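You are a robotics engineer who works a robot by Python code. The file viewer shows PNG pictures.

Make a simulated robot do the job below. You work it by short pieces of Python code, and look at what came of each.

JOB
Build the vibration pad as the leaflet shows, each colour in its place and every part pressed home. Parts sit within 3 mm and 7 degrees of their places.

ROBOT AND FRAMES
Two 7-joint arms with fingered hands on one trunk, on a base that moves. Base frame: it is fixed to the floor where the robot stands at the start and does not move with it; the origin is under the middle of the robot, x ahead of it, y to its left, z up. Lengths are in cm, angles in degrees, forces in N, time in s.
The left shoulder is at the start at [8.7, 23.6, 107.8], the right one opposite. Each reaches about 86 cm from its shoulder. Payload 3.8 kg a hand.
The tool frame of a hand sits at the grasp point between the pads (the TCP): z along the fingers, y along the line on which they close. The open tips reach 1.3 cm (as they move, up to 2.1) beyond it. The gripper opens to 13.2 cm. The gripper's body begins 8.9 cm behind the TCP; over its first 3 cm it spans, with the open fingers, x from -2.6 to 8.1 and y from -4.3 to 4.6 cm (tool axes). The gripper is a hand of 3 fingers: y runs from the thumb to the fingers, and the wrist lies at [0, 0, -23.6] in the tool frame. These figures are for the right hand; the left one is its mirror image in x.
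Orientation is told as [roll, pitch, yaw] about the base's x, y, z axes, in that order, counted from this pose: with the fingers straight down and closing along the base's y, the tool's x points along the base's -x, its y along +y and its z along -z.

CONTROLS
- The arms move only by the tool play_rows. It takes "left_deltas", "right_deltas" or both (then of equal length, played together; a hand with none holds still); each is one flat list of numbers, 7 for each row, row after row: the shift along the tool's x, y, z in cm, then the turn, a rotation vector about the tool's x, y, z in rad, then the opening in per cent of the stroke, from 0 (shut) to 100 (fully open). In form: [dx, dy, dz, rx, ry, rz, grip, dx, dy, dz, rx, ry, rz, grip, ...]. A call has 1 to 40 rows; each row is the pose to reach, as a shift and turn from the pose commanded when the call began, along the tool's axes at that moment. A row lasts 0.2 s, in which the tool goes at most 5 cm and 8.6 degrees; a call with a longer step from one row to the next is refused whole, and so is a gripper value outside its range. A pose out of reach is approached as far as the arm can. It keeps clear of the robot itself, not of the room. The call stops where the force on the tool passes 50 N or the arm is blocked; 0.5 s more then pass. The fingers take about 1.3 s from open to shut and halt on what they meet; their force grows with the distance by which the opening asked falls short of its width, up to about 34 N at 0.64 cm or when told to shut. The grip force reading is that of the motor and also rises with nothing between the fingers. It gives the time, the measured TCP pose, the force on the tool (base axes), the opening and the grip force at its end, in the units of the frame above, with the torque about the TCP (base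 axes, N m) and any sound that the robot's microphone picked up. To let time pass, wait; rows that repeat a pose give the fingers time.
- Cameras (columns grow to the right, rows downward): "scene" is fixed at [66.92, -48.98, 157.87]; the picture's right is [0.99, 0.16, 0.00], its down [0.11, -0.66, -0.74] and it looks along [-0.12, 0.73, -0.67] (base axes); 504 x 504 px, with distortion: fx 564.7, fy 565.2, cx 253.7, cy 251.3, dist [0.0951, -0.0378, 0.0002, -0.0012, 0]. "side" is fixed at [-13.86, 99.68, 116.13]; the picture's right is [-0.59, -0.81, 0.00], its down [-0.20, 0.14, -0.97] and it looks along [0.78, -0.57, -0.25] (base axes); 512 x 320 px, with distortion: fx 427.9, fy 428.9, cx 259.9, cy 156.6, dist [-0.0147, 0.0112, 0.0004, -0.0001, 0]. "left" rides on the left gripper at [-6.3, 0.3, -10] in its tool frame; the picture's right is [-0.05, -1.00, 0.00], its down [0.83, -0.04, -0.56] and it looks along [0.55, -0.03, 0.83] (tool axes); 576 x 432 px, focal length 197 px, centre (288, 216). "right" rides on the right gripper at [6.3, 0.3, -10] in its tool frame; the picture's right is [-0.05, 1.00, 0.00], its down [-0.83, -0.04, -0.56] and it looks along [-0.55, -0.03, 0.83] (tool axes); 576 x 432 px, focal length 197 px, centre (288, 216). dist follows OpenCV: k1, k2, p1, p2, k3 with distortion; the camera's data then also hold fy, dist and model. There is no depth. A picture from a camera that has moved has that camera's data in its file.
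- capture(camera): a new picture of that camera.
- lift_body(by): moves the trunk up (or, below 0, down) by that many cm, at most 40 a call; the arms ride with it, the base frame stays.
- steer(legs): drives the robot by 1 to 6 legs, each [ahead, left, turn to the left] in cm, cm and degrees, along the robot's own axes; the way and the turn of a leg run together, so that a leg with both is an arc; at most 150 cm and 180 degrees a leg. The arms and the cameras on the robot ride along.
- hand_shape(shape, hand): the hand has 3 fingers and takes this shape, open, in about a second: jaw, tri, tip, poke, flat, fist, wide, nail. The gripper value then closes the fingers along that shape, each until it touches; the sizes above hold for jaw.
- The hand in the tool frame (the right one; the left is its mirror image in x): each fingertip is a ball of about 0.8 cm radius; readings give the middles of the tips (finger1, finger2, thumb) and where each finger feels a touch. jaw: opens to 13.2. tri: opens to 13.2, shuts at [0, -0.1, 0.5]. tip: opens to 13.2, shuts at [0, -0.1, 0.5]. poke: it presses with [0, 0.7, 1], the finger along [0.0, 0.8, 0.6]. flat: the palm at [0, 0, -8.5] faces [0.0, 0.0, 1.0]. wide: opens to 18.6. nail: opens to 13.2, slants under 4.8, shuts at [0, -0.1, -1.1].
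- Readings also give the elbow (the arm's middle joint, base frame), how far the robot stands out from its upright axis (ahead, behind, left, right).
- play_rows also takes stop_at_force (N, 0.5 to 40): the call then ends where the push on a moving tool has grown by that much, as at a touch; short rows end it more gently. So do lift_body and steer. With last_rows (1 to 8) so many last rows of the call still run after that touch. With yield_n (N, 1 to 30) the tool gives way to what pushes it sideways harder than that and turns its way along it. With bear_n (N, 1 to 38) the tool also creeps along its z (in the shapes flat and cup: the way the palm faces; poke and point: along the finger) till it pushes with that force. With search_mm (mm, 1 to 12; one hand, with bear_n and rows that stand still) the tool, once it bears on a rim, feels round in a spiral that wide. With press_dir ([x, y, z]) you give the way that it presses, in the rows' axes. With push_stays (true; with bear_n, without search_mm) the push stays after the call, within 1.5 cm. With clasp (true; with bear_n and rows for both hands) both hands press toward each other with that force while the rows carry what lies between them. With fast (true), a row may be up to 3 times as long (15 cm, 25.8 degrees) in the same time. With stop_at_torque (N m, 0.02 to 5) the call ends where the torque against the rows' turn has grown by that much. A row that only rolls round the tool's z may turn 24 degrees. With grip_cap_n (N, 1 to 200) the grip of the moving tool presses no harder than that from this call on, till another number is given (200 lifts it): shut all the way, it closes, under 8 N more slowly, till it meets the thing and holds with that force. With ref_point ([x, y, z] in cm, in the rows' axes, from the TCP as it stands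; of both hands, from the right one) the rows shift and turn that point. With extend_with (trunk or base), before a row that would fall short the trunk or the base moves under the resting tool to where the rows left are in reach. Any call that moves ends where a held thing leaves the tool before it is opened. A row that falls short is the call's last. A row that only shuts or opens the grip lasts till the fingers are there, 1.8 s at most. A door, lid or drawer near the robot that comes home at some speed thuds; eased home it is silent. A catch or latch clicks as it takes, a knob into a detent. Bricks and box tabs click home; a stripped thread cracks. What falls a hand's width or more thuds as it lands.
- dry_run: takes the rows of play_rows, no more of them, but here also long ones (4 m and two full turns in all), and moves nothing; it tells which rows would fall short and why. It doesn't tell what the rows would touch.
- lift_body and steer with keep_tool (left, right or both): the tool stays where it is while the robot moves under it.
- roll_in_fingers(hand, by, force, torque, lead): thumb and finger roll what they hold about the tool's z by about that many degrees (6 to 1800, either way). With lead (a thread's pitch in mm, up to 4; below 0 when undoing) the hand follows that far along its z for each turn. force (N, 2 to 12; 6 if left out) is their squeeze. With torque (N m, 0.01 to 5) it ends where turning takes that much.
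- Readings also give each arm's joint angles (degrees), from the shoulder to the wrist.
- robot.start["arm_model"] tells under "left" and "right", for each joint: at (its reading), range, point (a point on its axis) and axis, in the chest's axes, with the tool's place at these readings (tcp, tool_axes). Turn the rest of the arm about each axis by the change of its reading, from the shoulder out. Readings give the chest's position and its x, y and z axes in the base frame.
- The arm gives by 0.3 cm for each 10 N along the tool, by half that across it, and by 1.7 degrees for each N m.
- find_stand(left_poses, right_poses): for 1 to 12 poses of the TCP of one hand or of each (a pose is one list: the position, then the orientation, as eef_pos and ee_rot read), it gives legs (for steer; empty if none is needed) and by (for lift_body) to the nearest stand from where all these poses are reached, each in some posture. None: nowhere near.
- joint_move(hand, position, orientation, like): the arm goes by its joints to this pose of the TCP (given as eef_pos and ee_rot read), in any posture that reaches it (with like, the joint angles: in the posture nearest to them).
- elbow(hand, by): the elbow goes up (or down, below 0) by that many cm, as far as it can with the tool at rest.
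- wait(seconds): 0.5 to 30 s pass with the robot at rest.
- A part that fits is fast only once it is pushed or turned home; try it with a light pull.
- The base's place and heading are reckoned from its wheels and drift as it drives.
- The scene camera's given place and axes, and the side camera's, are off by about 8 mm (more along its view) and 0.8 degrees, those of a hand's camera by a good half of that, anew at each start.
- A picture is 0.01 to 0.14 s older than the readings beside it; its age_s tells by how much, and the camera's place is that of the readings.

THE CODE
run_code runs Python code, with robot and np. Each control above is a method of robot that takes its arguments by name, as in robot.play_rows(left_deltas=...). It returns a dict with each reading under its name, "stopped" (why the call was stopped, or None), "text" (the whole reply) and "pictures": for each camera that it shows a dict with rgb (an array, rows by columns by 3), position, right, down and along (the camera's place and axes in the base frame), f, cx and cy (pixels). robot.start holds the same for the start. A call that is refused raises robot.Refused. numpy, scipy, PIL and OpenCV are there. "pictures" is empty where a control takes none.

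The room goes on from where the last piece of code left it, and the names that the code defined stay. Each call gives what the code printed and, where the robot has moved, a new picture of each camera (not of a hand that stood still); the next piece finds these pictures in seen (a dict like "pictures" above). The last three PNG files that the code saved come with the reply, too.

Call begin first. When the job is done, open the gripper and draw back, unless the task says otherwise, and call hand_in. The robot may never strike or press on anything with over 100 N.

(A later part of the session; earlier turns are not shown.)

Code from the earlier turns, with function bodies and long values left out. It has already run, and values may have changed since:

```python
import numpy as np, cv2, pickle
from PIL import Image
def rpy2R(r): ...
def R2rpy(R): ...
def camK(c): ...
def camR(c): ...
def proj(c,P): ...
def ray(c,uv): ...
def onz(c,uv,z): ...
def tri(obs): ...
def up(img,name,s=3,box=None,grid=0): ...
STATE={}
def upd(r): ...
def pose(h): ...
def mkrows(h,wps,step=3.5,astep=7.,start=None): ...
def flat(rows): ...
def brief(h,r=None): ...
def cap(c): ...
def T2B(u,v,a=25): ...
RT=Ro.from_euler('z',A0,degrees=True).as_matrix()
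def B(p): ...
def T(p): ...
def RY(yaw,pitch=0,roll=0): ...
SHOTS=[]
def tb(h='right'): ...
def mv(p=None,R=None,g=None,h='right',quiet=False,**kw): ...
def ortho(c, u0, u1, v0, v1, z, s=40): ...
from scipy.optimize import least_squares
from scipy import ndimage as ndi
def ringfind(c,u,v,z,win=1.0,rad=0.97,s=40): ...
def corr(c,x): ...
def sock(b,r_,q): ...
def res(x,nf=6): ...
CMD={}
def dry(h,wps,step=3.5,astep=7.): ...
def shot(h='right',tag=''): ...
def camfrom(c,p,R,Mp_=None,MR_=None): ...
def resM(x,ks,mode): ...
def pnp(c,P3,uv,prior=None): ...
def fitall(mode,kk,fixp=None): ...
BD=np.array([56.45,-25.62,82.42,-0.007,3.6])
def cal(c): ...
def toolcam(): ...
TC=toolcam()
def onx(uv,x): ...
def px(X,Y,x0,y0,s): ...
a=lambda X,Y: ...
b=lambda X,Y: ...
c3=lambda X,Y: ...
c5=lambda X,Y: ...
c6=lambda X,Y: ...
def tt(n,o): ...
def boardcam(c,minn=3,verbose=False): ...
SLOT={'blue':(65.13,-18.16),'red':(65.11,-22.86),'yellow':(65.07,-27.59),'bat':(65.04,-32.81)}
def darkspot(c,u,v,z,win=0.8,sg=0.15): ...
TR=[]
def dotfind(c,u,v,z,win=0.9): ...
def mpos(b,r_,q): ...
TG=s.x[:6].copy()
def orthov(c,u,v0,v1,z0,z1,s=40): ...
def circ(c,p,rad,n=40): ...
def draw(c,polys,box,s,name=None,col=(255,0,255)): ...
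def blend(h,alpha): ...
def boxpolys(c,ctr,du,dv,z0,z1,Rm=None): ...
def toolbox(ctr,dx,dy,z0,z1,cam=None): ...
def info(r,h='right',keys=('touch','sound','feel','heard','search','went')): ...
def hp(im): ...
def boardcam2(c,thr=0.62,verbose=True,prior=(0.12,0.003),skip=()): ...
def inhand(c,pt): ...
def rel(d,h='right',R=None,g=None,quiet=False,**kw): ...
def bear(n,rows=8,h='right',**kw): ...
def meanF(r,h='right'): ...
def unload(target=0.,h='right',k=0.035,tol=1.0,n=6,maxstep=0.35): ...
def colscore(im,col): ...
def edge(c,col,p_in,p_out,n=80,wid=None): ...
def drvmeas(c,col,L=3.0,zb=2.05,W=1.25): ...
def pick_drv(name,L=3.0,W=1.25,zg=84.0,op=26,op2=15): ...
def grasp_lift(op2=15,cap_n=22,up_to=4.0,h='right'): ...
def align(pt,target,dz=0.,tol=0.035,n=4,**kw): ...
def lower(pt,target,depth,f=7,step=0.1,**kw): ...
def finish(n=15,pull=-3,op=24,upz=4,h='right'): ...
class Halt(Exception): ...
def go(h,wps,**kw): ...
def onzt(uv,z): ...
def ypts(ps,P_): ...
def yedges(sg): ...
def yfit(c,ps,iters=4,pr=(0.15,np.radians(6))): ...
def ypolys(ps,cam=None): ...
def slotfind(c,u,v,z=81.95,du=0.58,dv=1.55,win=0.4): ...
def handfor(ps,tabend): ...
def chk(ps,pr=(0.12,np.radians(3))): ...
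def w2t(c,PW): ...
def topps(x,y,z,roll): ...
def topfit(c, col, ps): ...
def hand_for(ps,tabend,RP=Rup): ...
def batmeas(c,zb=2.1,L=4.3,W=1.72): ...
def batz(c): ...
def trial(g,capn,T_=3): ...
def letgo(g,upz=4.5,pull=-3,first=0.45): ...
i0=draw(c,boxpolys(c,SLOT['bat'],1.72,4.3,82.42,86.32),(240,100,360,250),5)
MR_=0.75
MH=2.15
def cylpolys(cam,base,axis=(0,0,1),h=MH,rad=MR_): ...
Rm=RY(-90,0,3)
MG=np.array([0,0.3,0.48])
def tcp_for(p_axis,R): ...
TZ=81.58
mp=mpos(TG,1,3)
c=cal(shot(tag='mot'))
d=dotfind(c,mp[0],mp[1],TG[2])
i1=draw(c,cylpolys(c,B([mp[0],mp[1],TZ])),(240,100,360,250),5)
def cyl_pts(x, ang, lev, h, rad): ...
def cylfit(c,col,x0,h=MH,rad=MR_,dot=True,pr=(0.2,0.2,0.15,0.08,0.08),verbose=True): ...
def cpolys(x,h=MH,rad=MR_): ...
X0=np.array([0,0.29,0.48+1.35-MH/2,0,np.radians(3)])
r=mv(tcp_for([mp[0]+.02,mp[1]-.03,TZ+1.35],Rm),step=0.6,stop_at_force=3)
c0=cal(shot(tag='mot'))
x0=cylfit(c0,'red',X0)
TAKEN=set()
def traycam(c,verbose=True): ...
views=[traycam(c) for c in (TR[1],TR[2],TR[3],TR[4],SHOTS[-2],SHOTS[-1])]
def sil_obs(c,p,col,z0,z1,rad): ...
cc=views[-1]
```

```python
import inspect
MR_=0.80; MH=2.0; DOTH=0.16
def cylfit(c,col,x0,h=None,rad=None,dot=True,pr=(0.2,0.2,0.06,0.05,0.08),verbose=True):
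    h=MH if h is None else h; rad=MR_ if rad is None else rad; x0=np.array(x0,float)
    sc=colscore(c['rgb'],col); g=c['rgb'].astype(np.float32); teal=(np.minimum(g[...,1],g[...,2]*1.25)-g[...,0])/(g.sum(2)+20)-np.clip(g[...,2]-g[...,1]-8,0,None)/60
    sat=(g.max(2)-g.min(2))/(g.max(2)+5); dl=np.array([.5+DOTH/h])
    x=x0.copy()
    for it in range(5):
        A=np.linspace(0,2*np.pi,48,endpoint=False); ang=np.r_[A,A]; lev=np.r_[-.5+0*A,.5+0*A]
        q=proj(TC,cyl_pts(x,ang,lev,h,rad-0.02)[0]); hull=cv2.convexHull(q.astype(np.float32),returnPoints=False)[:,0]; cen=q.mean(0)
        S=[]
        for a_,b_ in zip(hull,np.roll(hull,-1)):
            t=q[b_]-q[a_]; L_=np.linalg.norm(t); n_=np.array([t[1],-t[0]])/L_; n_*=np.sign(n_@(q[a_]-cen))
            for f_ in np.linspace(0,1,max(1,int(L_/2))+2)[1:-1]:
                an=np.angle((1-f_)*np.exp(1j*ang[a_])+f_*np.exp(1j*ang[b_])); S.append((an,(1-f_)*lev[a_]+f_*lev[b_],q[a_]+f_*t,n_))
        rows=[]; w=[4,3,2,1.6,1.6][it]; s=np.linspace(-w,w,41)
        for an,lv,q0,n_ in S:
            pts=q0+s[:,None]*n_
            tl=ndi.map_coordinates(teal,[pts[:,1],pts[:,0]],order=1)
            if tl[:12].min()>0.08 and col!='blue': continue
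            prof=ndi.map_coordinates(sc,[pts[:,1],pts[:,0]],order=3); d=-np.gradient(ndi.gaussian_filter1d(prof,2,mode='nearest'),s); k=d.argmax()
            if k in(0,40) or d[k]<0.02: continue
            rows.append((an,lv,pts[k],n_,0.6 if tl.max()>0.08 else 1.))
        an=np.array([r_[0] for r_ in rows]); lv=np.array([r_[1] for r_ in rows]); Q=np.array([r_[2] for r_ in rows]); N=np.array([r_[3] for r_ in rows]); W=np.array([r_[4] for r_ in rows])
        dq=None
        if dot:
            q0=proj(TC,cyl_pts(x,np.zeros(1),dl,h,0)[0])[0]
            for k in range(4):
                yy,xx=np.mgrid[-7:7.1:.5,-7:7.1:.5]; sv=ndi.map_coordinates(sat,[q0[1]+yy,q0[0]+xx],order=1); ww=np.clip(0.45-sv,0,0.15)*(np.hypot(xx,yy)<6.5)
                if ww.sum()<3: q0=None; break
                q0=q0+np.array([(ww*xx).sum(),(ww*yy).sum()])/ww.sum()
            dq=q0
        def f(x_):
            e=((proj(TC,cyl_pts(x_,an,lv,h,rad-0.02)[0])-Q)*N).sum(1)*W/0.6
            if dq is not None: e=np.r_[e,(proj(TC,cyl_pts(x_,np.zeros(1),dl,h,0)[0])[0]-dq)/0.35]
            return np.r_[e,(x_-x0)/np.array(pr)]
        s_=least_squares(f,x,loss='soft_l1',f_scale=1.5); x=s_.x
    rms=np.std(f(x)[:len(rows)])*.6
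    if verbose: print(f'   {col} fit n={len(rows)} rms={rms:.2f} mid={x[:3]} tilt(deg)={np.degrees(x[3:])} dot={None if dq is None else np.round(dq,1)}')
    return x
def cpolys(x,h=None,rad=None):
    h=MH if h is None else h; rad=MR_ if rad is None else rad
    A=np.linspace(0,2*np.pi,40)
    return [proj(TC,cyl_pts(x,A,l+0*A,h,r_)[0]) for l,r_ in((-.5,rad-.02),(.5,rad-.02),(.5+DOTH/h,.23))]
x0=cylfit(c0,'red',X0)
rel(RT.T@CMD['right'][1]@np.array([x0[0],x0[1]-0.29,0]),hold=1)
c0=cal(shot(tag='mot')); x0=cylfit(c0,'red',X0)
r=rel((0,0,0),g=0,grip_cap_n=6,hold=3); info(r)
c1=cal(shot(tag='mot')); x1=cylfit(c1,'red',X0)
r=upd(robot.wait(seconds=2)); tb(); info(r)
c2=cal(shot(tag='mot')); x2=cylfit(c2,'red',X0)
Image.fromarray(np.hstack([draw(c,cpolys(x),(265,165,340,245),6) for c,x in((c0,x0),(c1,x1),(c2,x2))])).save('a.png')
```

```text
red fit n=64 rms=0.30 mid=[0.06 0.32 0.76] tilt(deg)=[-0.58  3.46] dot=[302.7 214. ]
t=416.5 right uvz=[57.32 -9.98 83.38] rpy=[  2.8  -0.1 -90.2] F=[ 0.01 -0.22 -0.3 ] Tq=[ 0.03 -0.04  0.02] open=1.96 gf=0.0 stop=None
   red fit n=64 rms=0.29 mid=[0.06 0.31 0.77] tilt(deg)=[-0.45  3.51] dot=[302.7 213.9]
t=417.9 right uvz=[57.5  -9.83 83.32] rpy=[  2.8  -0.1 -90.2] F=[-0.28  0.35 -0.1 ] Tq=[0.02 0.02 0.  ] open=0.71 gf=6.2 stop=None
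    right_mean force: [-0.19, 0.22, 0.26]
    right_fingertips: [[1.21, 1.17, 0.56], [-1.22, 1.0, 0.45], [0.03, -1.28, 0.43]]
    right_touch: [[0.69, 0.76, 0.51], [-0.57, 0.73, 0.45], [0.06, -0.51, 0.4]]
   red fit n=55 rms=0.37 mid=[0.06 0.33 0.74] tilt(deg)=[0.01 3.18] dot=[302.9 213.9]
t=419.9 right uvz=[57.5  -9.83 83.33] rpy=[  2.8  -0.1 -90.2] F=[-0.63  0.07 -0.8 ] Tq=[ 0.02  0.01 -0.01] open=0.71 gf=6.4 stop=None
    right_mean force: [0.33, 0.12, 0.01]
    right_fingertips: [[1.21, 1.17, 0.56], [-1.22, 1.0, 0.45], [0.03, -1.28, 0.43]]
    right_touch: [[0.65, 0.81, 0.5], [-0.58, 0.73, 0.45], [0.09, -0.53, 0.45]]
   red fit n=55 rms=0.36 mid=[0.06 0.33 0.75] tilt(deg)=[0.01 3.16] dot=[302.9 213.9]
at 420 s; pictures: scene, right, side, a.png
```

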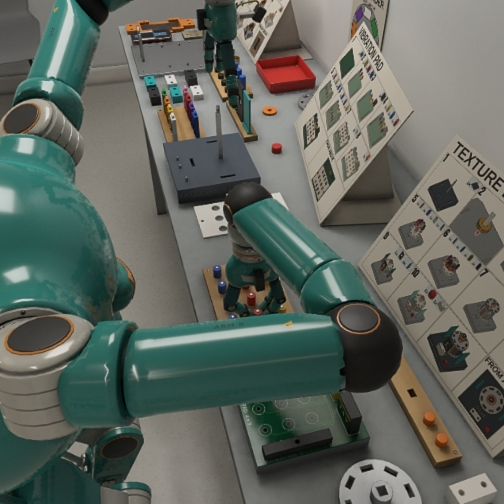

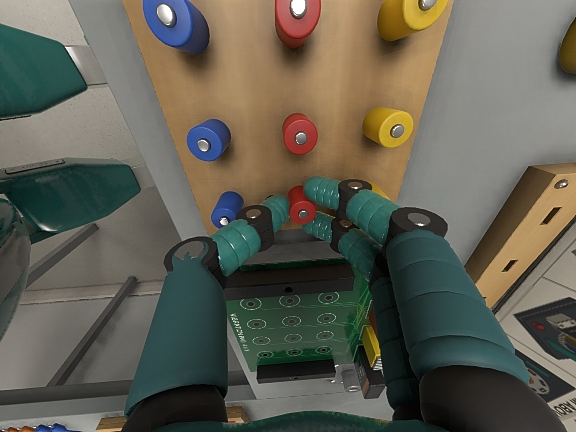

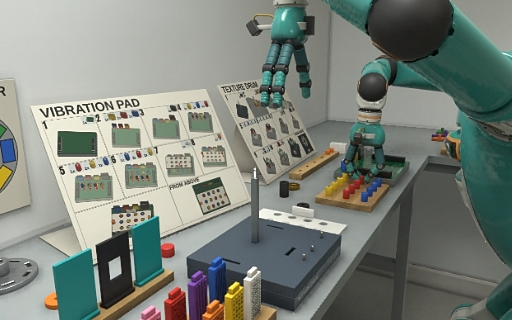

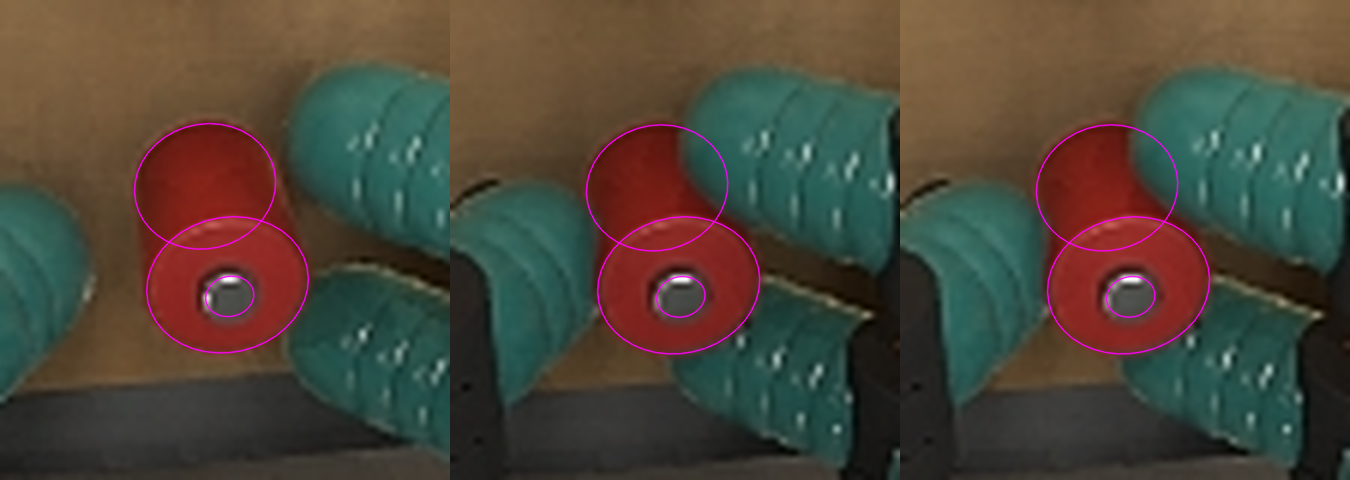

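```python
r=rel((0,0,0.4),step=0.2,hold=1); info(r)
c0=cal(shot(tag='mot')); x0=cylfit(c0,'red',X0)
r=upd(robot.wait(seconds=2)); c1=cal(shot(tag='mot')); x1=cylfit(c1,'red',X0)
r=rel((0,0,0),g=0,grip_cap_n=12,hold=4); info(r)
c2=cal(shot(tag='mot')); x2=cylfit(c2,'red',X0)
r=upd(robot.wait(seconds=3)); tb(); info(r); c3=cal(shot(tag='mot')); x3=cylfit(c3,'red',X0)
Image.fromarray(np.hstack([draw(c,cpolys(x),(270,170,335,240),5.3) for c,x in((c0,x0),(c1,x1),(c2,x2),(c3,x3))])).save('a.png')
```

```text
t=420.9 right uvz=[57.4  -9.92 83.79] rpy=[  2.8  -0.1 -90.2] F=[-0.34 -0.73 -0.1 ] Tq=[-0.04  0.02  0.02] open=0.71 gf=6.7 stop=None
    right_fingertips: [[1.21, 1.17, 0.56], [-1.22, 1.0, 0.45], [0.03, -1.28, 0.43]]
    right_touch: [[0.74, 0.83, 0.46], [-0.61, 0.73, 0.47], [0.1, -0.5, 0.35]]
   red fit n=55 rms=0.36 mid=[0.06 0.33 0.75] tilt(deg)=[-0.03  2.91] dot=[302.9 213.9]
   red fit n=55 rms=0.34 mid=[0.07 0.33 0.74] tilt(deg)=[-0.75  2.8 ] dot=[302.9 214. ]
t=424.2 right uvz=[57.4  -9.92 83.79] rpy=[  2.8  -0.1 -90.2] F=[ 0.17 -1.29  0.3 ] Tq=[0.02 0.01 0.  ] open=0.76 gf=8.3 stop=None
    right_mean force: [0.15, 0.08, -0.1]
    right_fingertips: [[1.21, 1.17, 0.56], [-1.22, 1.0, 0.45], [-0.02, -1.1, 0.37]]
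    right_touch: [[0.61, 0.8, 0.42], [-0.52, 0.76, 0.52], [0.11, -0.38, 0.4]]
   red fit n=54 rms=0.35 mid=[0.05 0.36 0.75] tilt(deg)=[-1.15  3.57] dot=[303.8 214.2]
t=427.2 right uvz=[57.4  -9.92 83.79] rpy=[  2.8  -0.1 -90.2] F=[ 1.56  0.04 -0.4 ] Tq=[-0.01  0.02  0.01] open=0.65 gf=8.8 stop=None
    right_mean force: [0.17, -0.17, -0.19]
    right_fingertips: [[1.21, 1.17, 0.56], [-1.22, 1.0, 0.45], [-0.03, -1.06, 0.36]]
    right_touch: [[0.73, 0.85, 0.42], [-0.6, 0.8, 0.49], [0.12, -0.53, 0.38]]
   red fit n=54 rms=0.34 mid=[0.06 0.35 0.75] tilt(deg)=[-0.95  2.98] dot=[303.2 214.1]
at 427 s; pictures: scene, right, side, a.png
```

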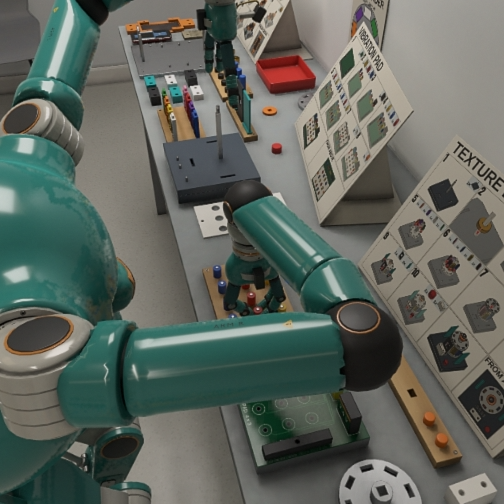

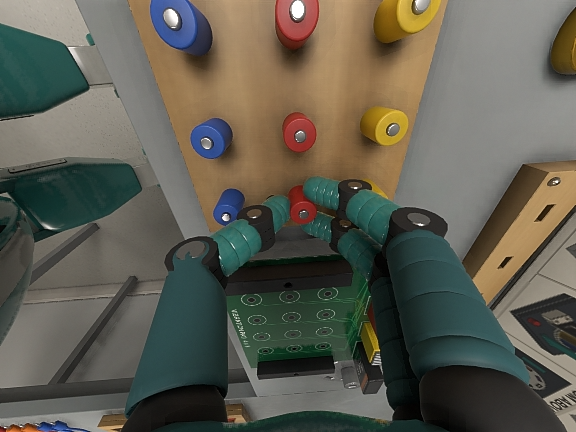

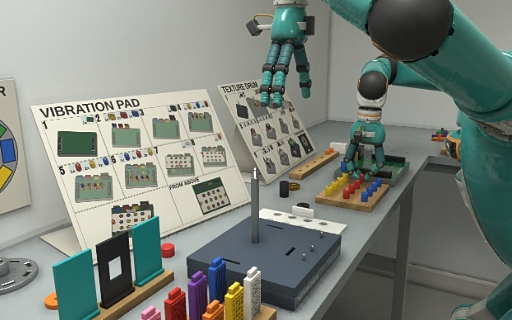

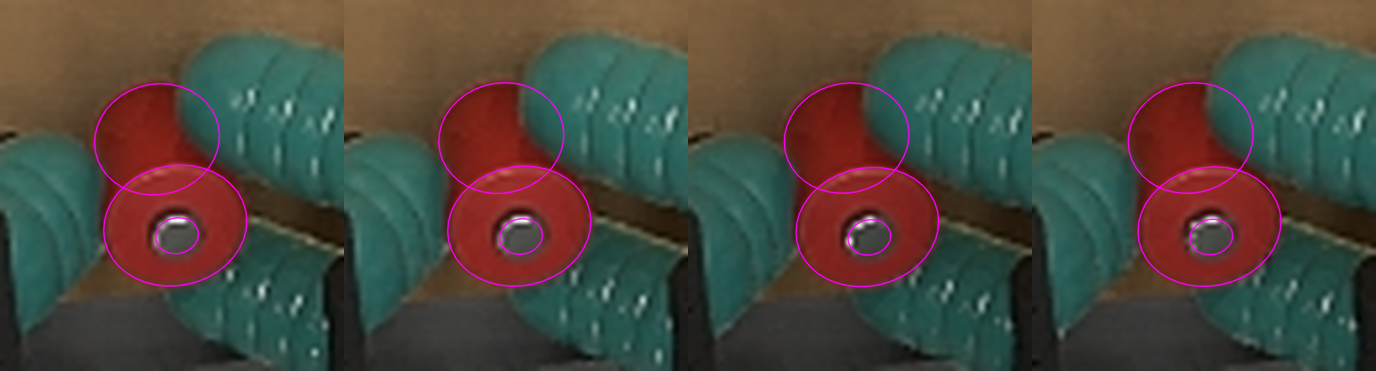

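```python
def pegend(x,L=0.8):
    ax=np.array([x[3],x[4],-1.]); ax/=np.linalg.norm(ax); return x[:3]-ax*(1.05+L)
rel((0,0,1.2),step=0.4)
c0=cal(shot(tag='mot')); x0=cylfit(c0,'red',X0)
upd(robot.wait(seconds=1)); c1=cal(shot(tag='mot')); x1=cylfit(c1,'red',X0)
assert np.abs(x1-x0)[:3].max()<0.04
TAKEN.add((1,3))
tg=sock(BD,0,0); pe=pegend(x1); print(tg,pe)
rel((0,0,2.5),step=1.3)
pt=np.array([tg[0],tg[1],83.0])-RT.T@Rm@pe
mv((pt[0],pt[1],87.4),Rm,step=1.8)
mv(pt,step=0.8,stop_at_force=3)
c=boardcam2(shot(tag='mot')); x=cylfit(c,'red',X0); print(inhand(c,pegend(x)))
draw(c,cpolys(x)+[circ(c,tg,0.3),circ(c,tg,.945)],(255,140,345,245),8,'a.png');
```

```text
t=428.4 right uvz=[ 57.48 -10.01  85.13] rpy=[  2.8  -0.1 -90.2] F=[ 0.86 -0.29 -0.7 ] Tq=[ 0.01  0.02 -0.02] open=0.64 gf=8.1 stop=None
   red fit n=55 rms=0.49 mid=[0.09 0.37 0.75] tilt(deg)=[-2.78  3.46] dot=[303.9 214.2]
   red fit n=54 rms=0.47 mid=[0.09 0.37 0.74] tilt(deg)=[-2.9   3.28] dot=[303.9 214.2]
[ 60.08 -20.24  82.42] [0.18 0.26 2.58]
t=430.1 right uvz=[ 57.4  -10.    87.53] rpy=[  2.8  -0.1 -90.2] F=[-0.89 -0.02 -0.6 ] Tq=[ 0.02  0.   -0.01] open=0.64 gf=8.4 stop=None
t=431.7 right uvz=[ 59.71 -20.58  87.46] rpy=[  2.8   0.1 -89.8] F=[ 0.12 -1.16 -0.8 ] Tq=[ 0.02  0.   -0.01] open=0.64 gf=8.9 stop=None
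t=432.8 right uvz=[ 59.61 -20.41  85.59] rpy=[  2.8   0.  -89.8] F=[-1.12  0.19  0.  ] Tq=[-0.01 -0.03  0.  ] open=0.64 gf=8.4 stop=None
patches [0, 2, 3, 4, 6, 7, 8, 9, 11, 16, 22, 23] rms 0.05 tcp(vis) [ 59.68 -20.38  85.6 ] rpy [  2.87   0.01 -89.67] vis-read [0.01 0.08 0.03]
   red fit n=54 rms=0.58 mid=[0.2  0.38 0.6 ] tilt(deg)=[-5.09  2.59] dot=[303.8 214.1]
[ 60.09 -20.    83.18]
at 433 s; pictures: scene, right, side, a.png
```

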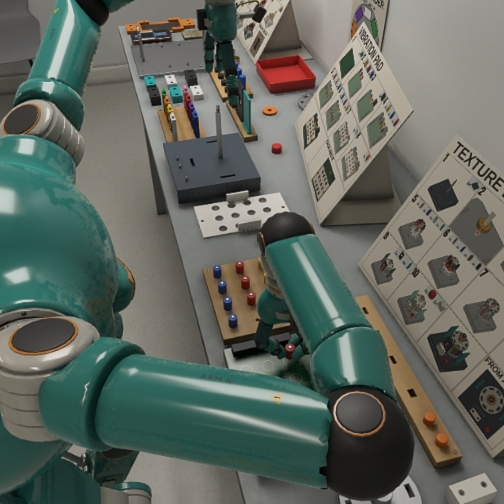

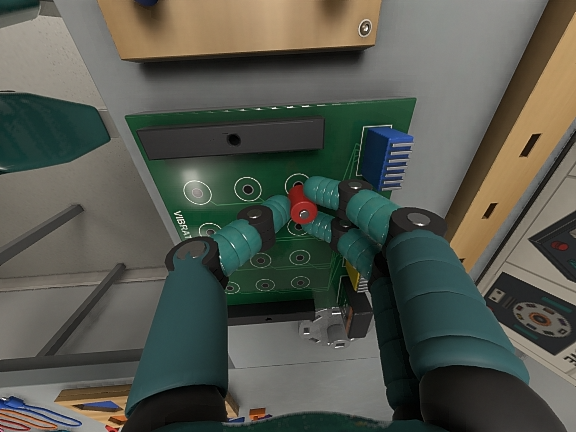

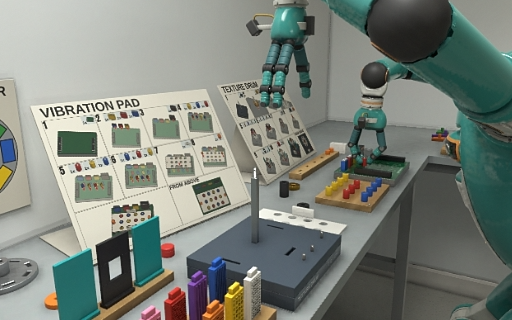

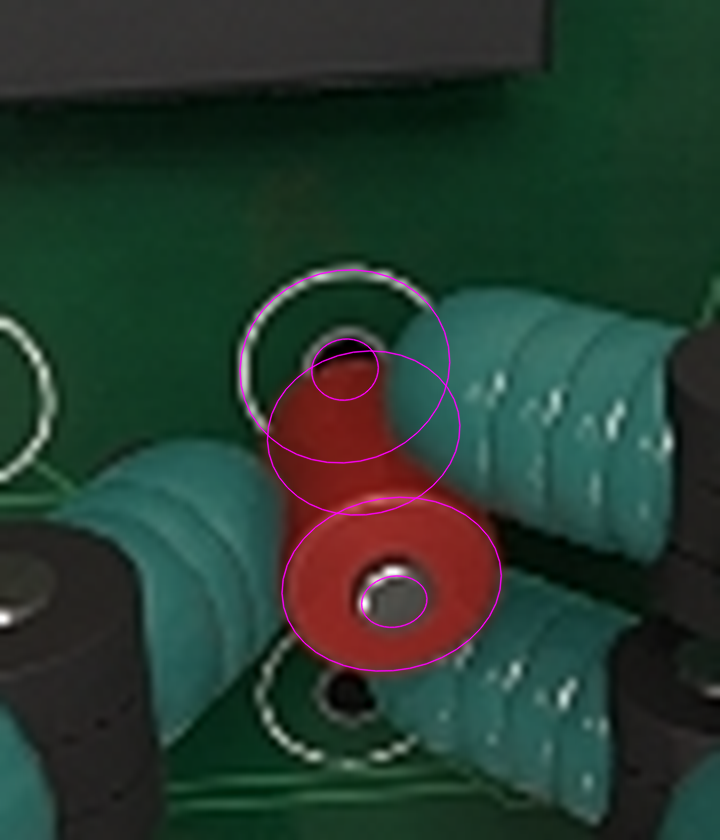

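```python
def lin_edge(rgbf,q0,n_,w):
    s=np.linspace(-w-1.2,w+1.2,49); pts=q0+s[:,None]*n_
    C=np.stack([ndi.map_coordinates(rgbf[k],[pts[:,1],pts[:,0]],order=3,prefilter=False) for k in range(3)],1)
    return s,C
def find_edge(rgbf,sc,q0,n_,w):
    s,C=lin_edge(rgbf,q0,n_,w); pts=q0+s[:,None]*n_
    prof=ndi.map_coordinates(sc,[pts[:,1],pts[:,0]],order=1); d=-np.gradient(ndi.gaussian_filter1d(prof,3,mode='nearest'),s); d[np.abs(s)>w]=-1; k=d.argmax()
    if d[k]<0.025: return None
    s0=s[k]
    for it in range(2):
        ss=s0+np.linspace(-1.8,1.8,25); pts=q0+ss[:,None]*n_
        C=np.stack([ndi.map_coordinates(rgbf[j],[pts[:,1],pts[:,0]],order=3,prefilter=False) for j in range(3)],1)
        fg,bg=C[:3].mean(0),C[-3:].mean(0); dv=fg-bg
        if np.linalg.norm(dv)<22: return None
        a=np.clip((C-bg)@dv/(dv@dv),-.15,1.15); s0=ss[0]+a.mean()*3.6
    return q0+s0*n_,fg,bg
def prep(c): return [ndi.spline_filter(c['rgb'][...,k].astype(np.float32),3) for k in range(3)]
def sil_obs(c,p,col,z0,z1,rad):
    if 'pf' not in c: c['pf']=prep(c)
    sc=colscore(c['rgb'],col); A=np.linspace(0,2*np.pi,48,endpoint=False); ang=np.r_[A,A]; lev=np.r_[0*A,1+0*A]
    q=proj(c,np.c_[p[0]+rad*np.cos(ang),p[1]+rad*np.sin(ang),z0+(z1-z0)*lev]@RT.T)
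    if q.min()<6 or q[:,0].max()>570 or q[:,1].max()>200: return []
    hull=cv2.convexHull(q.astype(np.float32),returnPoints=False)[:,0]; cen=q.mean(0); out=[]
    for a_,b_ in zip(hull,np.roll(hull,-1)):
        t=q[b_]-q[a_]; n_=np.array([t[1],-t[0]])/np.linalg.norm(t); n_*=np.sign(n_@(q[a_]-cen))
        e=find_edge(c['pf'],sc,(q[a_]+q[b_])/2,n_,2)
        if e: out.append((c,p,np.angle(np.exp(1j*ang[a_])+np.exp(1j*ang[b_])),(lev[a_]+lev[b_])/2,e[0],n_))
    return out
for r_,col in ((1,'red'),(2,'blue'),(0,'yellow')):
    O=sum([sil_obs(c,mpos(TG,r_,q),col,81.65,83.65,.77) for c in views for q in range(4)],[])
    f=lambda x:np.array([(proj(c,B([p[0]+x[2]*np.cos(a),p[1]+x[2]*np.sin(a),x[0]+(x[1]-x[0])*l]))[0]-Q)@n for c,p,a,l,Q,n in O])
    s_=least_squares(f,[81.58,83.73,.76],loss='soft_l1',f_scale=.3); print(col,len(O),np.round(s_.x,3),np.std(f(s_.x)))
def cylfit(c,col,x0,h=None,rad=None,dot=True,pr=(0.2,0.2,0.05,0.05,0.08),verbose=True):
    h=MH if h is None else h; rad=(MR_ if rad is None else rad)-0.02; x0=np.array(x0,float)
    if 'pf' not in c: c['pf']=prep(c)
    sc=colscore(c['rgb'],col); g=c['rgb'].astype(np.float32); sat=(g.max(2)-g.min(2))/(g.max(2)+5); dl=np.array([.5+DOTH/h]); x=x0.copy()
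    # finger 1 hides part of the outline: leave out what lies within its ball
    f1=proj(TC,np.array([[1.2,STATE_tips(c)[0][1],.5],[1.2,STATE_tips(c)[0][1]+.8,-.35]]))
    for it in range(4):
        A=np.linspace(0,2*np.pi,48,endpoint=False); ang=np.r_[A,A]; lev=np.r_[-.5+0*A,.5+0*A]
        q=proj(TC,cyl_pts(x,ang,lev,h,rad)[0]); hull=cv2.convexHull(q.astype(np.float32),returnPoints=False)[:,0]; cen=q.mean(0); rows=[]
        for a_,b_ in zip(hull,np.roll(hull,-1)):
            t=q[b_]-q[a_]; L_=np.linalg.norm(t); n_=np.array([t[1],-t[0]])/L_; n_*=np.sign(n_@(q[a_]-cen))
            for f_ in np.linspace(0,1,max(1,int(L_/2))+2)[1:-1]:
                q0=q[a_]+f_*t; lv=(1-f_)*lev[a_]+f_*lev[b_]
                if lv<0.3 and np.linalg.norm(f1-q0,axis=1).min()<15.5: continue
                e=find_edge(c['pf'],sc,q0,n_,[3.5,2.5,1.6,1.6][it])
                if e: rows.append((np.angle((1-f_)*np.exp(1j*ang[a_])+f_*np.exp(1j*ang[b_])),lv,e[0],n_))
        an=np.array([r_[0] for r_ in rows]); lv=np.array([r_[1] for r_ in rows]); Q=np.array([r_[2] for r_ in rows]); N=np.array([r_[3] for r_ in rows]); dq=None
        if dot:
            q0=proj(TC,cyl_pts(x,np.zeros(1),dl,h,0)[0])[0]
            for k in range(4):
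                yy,xx=np.mgrid[-7:7.1:.5,-7:7.1:.5]; sv=ndi.map_coordinates(sat,[q0[1]+yy,q0[0]+xx],order=1); ww=np.clip(0.45-sv,0,0.15)*(np.hypot(xx,yy)<6.5)
                if ww.sum()<3: q0=None; break
                q0=q0+np.array([(ww*xx).sum(),(ww*yy).sum()])/ww.sum()
            dq=q0
        def f(x_):
            e=((proj(TC,cyl_pts(x_,an,lv,h,rad)[0])-Q)*N).sum(1)/0.6
            if dq is not None: e=np.r_[e,(proj(TC,cyl_pts(x_,np.zeros(1),dl,h,0)[0])[0]-dq)/0.4]
            return np.r_[e,(x_-x0)/np.array(pr)]
        s_=least_squares(f,x,loss='soft_l1',f_scale=1.0); x=s_.x
    rms=np.std(f(x)[:len(rows)])*.6; c['dot']=dq
    if verbose: print(f'   {col} fit n={len(rows)} rms={rms:.2f} mid={x[:3]} tilt={np.degrees(x[3:])} peg={pegend(x)[:2]} dot={None if dq is None else np.round(dq,1)}')
    return x
STATE_tips=lambda c:c['tips']
MS=[c for c in SHOTS if c['tag']=='mot'][1:]
for c in MS: cylfit(c,'red',X0)
```

```text
red 697 [81.59 83.64  0.78] 0.35825141508121017
blue 700 [81.57 83.64  0.78] 0.39372225079600376
yellow 748 [81.57 83.67  0.77] 0.37841287960126224
   red fit n=64 rms=0.21 mid=[0.07 0.32 0.77] tilt=[-1.22  3.11] peg=[0.11 0.22] dot=[302.7 214. ]
   red fit n=64 rms=0.21 mid=[0.07 0.32 0.77] tilt=[-1.16  3.05] peg=[0.1  0.22] dot=[302.7 213.9]
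   red fit n=49 rms=0.34 mid=[0.07 0.34 0.76] tilt=[-1.32  2.58] peg=[0.11 0.26] dot=[302.9 213.9]
   red fit n=49 rms=0.34 mid=[0.07 0.34 0.76] tilt=[-1.34  2.47] peg=[0.11 0.26] dot=[302.9 213.9]
   red fit n=49 rms=0.34 mid=[0.07 0.34 0.76] tilt=[-1.44  2.47] peg=[0.11 0.26] dot=[302.9 213.9]
   red fit n=49 rms=0.34 mid=[0.07 0.34 0.75] tilt=[-1.73  2.6 ] peg=[0.13 0.26] dot=[302.9 214. ]
   red fit n=49 rms=0.39 mid=[0.06 0.37 0.76] tilt=[-2.84  3.05] peg=[0.15 0.28] dot=[303.8 214.2]
   red fit n=48 rms=0.33 mid=[0.07 0.37 0.76] tilt=[-2.52  2.19] peg=[0.15 0.3 ] dot=[303.2 214.1]
   red fit n=50 rms=0.51 mid=[0.09 0.38 0.76] tilt=[-3.95  3.03] peg=[0.21 0.28] dot=[303.9 214.2]
   red fit n=50 rms=0.43 mid=[0.09 0.38 0.75] tilt=[-4.02  3.  ] peg=[0.22 0.28] dot=[303.9 214.2]
   red fit n=50 rms=0.60 mid=[0.11 0.37 0.73] tilt=[-5.48  3.92] peg=[0.28 0.24] dot=[303.8 214.1]
at 433 s; pictures: none, as the robot has not moved
```

```python
MH=2.07; X0=np.array([0,0.29,0.48+1.35-1.04,0,np.radians(3)]); DOTH=0.17
xr=cylfit(MS[2],'red',X0)
ims=[]
for c in (MS[2],MS[5],MS[7],MS[9],MS[10]):
    im=draw(c,[cpolys(xr)[0][::1]],(280,176,320,230),7); ims.append(np.vstack([up(c,None,7,(280,176,320,230)),im]))
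    print([int(v) for v in c['rgb'][180:191,298,0]])
Image.fromarray(np.hstack(ims)).save('a.png')
```

```text
red fit n=49 rms=0.34 mid=[0.05 0.34 0.8 ] tilt=[-0.04  2.49] peg=[0.05 0.26] dot=[302.9 213.9]
[92, 90, 89, 91, 96, 89, 79, 93, 97, 95, 99]
[102, 98, 96, 99, 106, 102, 95, 108, 108, 109, 114]
[94, 91, 90, 92, 98, 92, 92, 104, 103, 106, 108]
[135, 94, 58, 65, 76, 123, 137, 144, 136, 137, 139]
[21, 104, 14, 6, 28, 95, 110, 116, 112, 113, 113]
at 433 s; pictures: a.png
```

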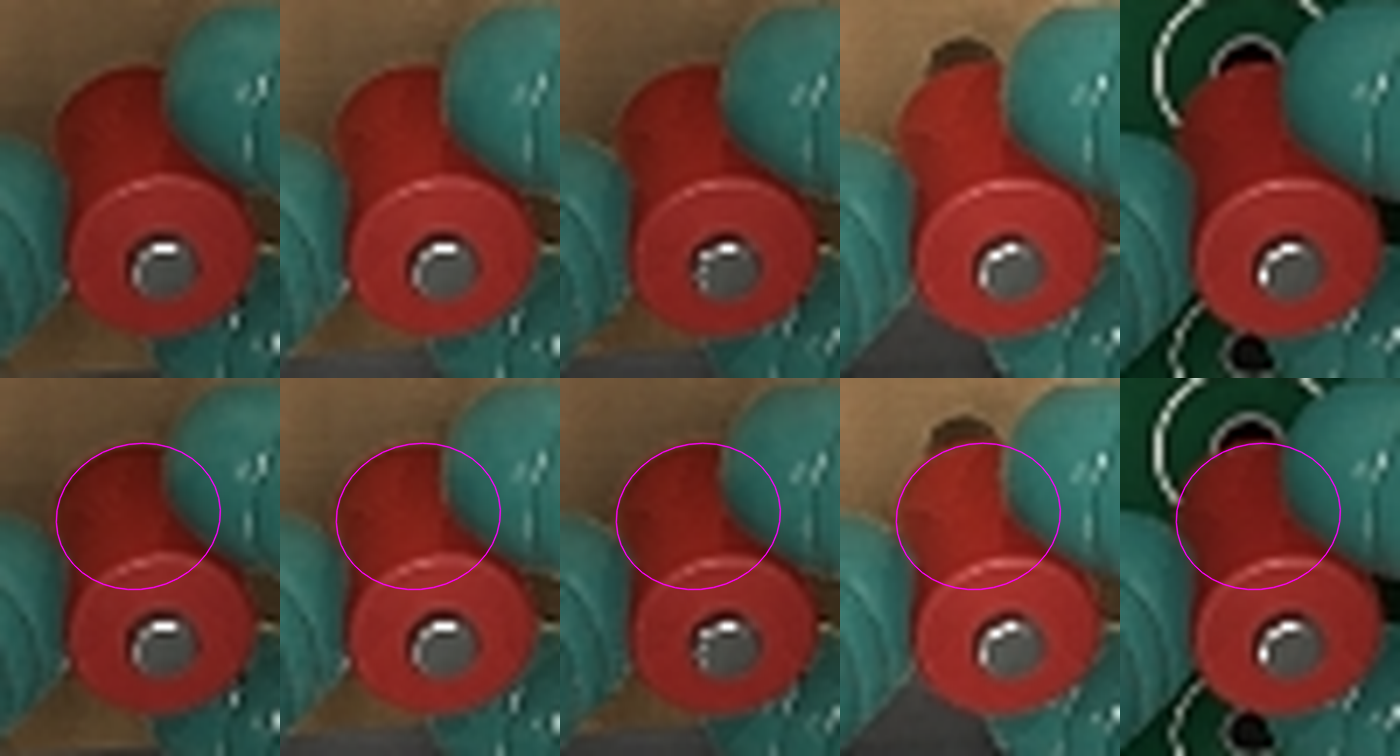

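```python
pe=np.array([0.08,0.30,2.62])
c,p=align(pe,tg,dz=-0.1,tol=0.035,n=4)
c,p=lower(pe,tg,p[2]-81.6,f=3,step=0.07)
up(c,'a.png',8,(255,140,345,245)); info({'text':''}); print(STATE['right_touch'])
```

```text
patches [0, 2, 3, 4, 6, 7, 8, 9, 11, 16, 22, 23] rms 0.05 tcp(vis) [ 59.68 -20.37  85.6 ] rpy [  2.87   0.01 -89.67] vis-read [0.01 0.08 0.03]
   at [ 60.11 -20.29  83.  ] err [-0.03  0.05]
   at [ 60.11 -20.3   82.89] err [-0.02  0.06]
   at [ 60.14 -20.19  82.79] err [-0.06 -0.06]
   at [ 60.   -20.25  82.67] err [0.08 0.01]
t=436.7 right uvz=[ 59.57 -20.28  84.69] rpy=[  2.8   0.  -89.8] F=[1.6  0.36 0.7 ] Tq=[-0.02 -0.05 -0.04] open=0.57 gf=11.6 stop=stopped in row 9 (right hand): the force on the tool changed by as much as was asked; the commanded pose now lies on the row's line, as far along as the tool got
   now [ 60.04 -20.26  82.26] err [0.04 0.01]
    
[[0.68, 0.81, 0.4], [-0.72, 0.58, 0.52], [-0.02, -0.5, 0.43]]
at 437 s; pictures: scene, right, side, a.png
```

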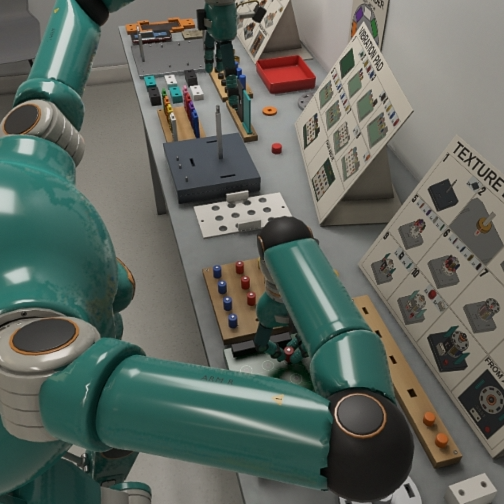

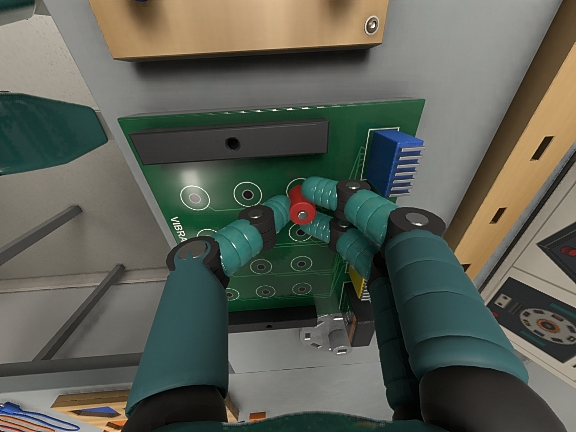

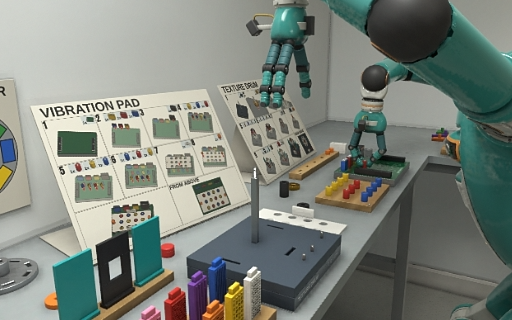

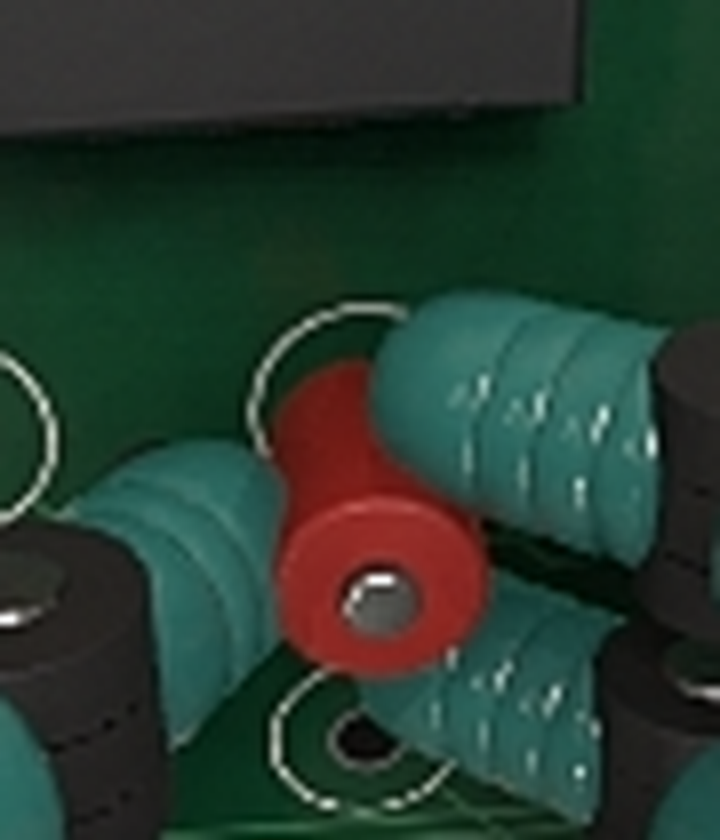

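```python
r=rel((0.03,0,-1.2),step=0.07,stop_at_force=11); info(r)
c=boardcam2(shot(tag='mot')); x=cylfit(c,'red',X0,pr=(.2,.2,.15,.03,.08)); print('foot',inhand(c,pegend(x,0)),'top',inhand(c,pegend(x,-2.1)),tg)
draw(c,cpolys(x)+[circ(c,tg,.78)],(255,140,345,245),8,'a.png');
```

```text
>> ['heard: snap']
t=440.6 right uvz=[ 59.66 -20.38  84.01] rpy=[  3.3   0.1 -89.8] F=[ 0.34 -0.93  7.7 ] Tq=[-0.05 -0.03 -0.02] open=0.65 gf=11.6 stop=None
    right_fingertips: [[1.21, 1.08, 0.39], [-1.2, 0.88, 0.51], [-0.01, -1.08, 0.3]]
    right_touch: [[0.72, 0.81, 0.41], [-0.73, 0.59, 0.45], [0.13, -0.55, 0.36]]
    heard: snap
patches [1, 2, 3, 4, 6, 7, 8, 16, 22, 23] rms 0.04 tcp(vis) [ 59.66 -20.28  84.1 ] rpy [  3.28   0.03 -89.67] vis-read [-0.01  0.11  0.07]
   red fit n=51 rms=0.97 mid=[0.16 0.32 0.54] tilt=[-4.33  3.38] peg=[0.3  0.21] dot=[302.7 215.5]
foot [ 60.01 -20.04  82.53] top [ 60.02 -20.2   84.62] [ 60.08 -20.24  82.42]
at 441 s; pictures: scene, right, side, a.png
```

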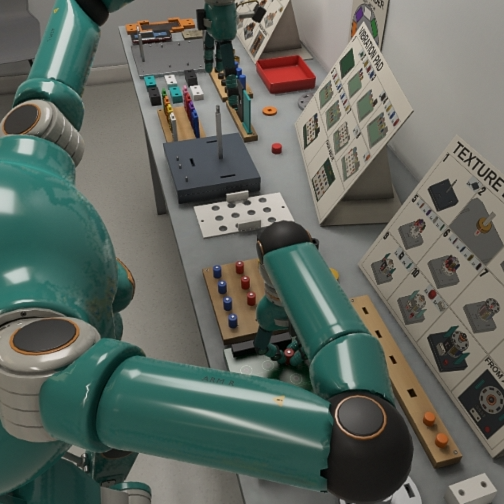

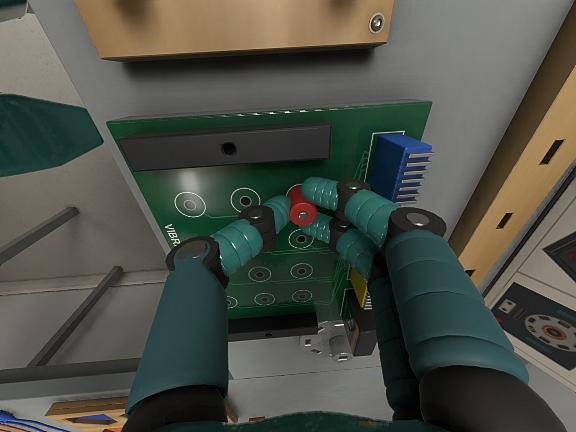

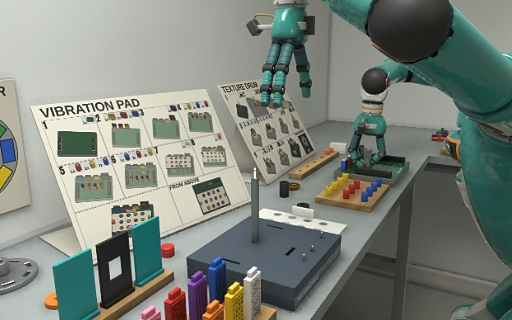

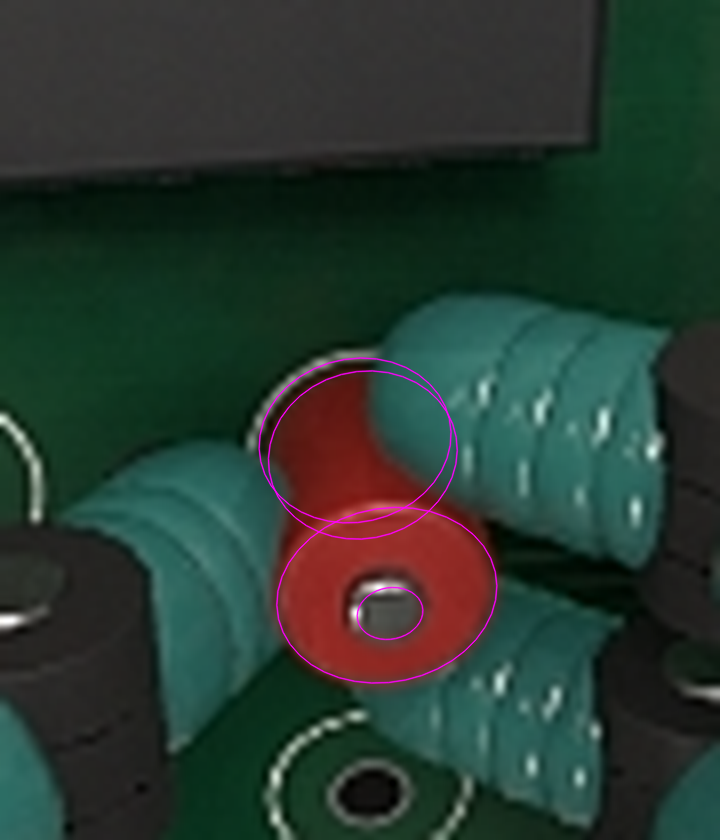

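```python
r=rel((0,0,-0.15),hold=2); 
letgo(13,upz=3.5,first=0.35)
PLACED={(0,0):'red'}
def wcyl(c,p,z0=82.42,h=2.07): return cylpolys(c,B([p[0],p[1],z0]),h=h,rad=0.78)
c=boardcam2(shot(tag='after'))
draw(c,wcyl(c,tg),(255,130,345,235),8,'a.png');
```

```text
t=441.2 right uvz=[ 59.67 -20.37  83.97] rpy=[  3.3   0.1 -89.8] F=[-0.92 -0.79 10.3 ] Tq=[ 0.   -0.02  0.01] open=0.69 gf=12.0 stop=None
   unload: z 84.04 F [ 0.23  0.21 -1.31] []
   unload: z 84.06 F [ 2.22  1.56 -2.59] []
   pull [ 2.22  1.56 -2.59] rose 0.05
   unload: z 84.08 F [0.75 0.4  0.04] []
t=448.9 right uvz=[ 59.41 -20.4   87.6 ] rpy=[  3.2   0.  -89.8] F=[-0.77  0.25 -0.1 ] Tq=[0.   0.03 0.  ] open=1.84 gf=0.1 stop=None
patches [0, 1, 2, 3, 4, 6, 7, 8, 9, 11, 16, 17, 22, 23] rms 0.06 tcp(vis) [ 59.53 -20.38  87.74] rpy [  3.17   0.04 -89.65] vis-read [0.05 0.05 0.09]
at 449 s; pictures: scene, right, side, a.png
```

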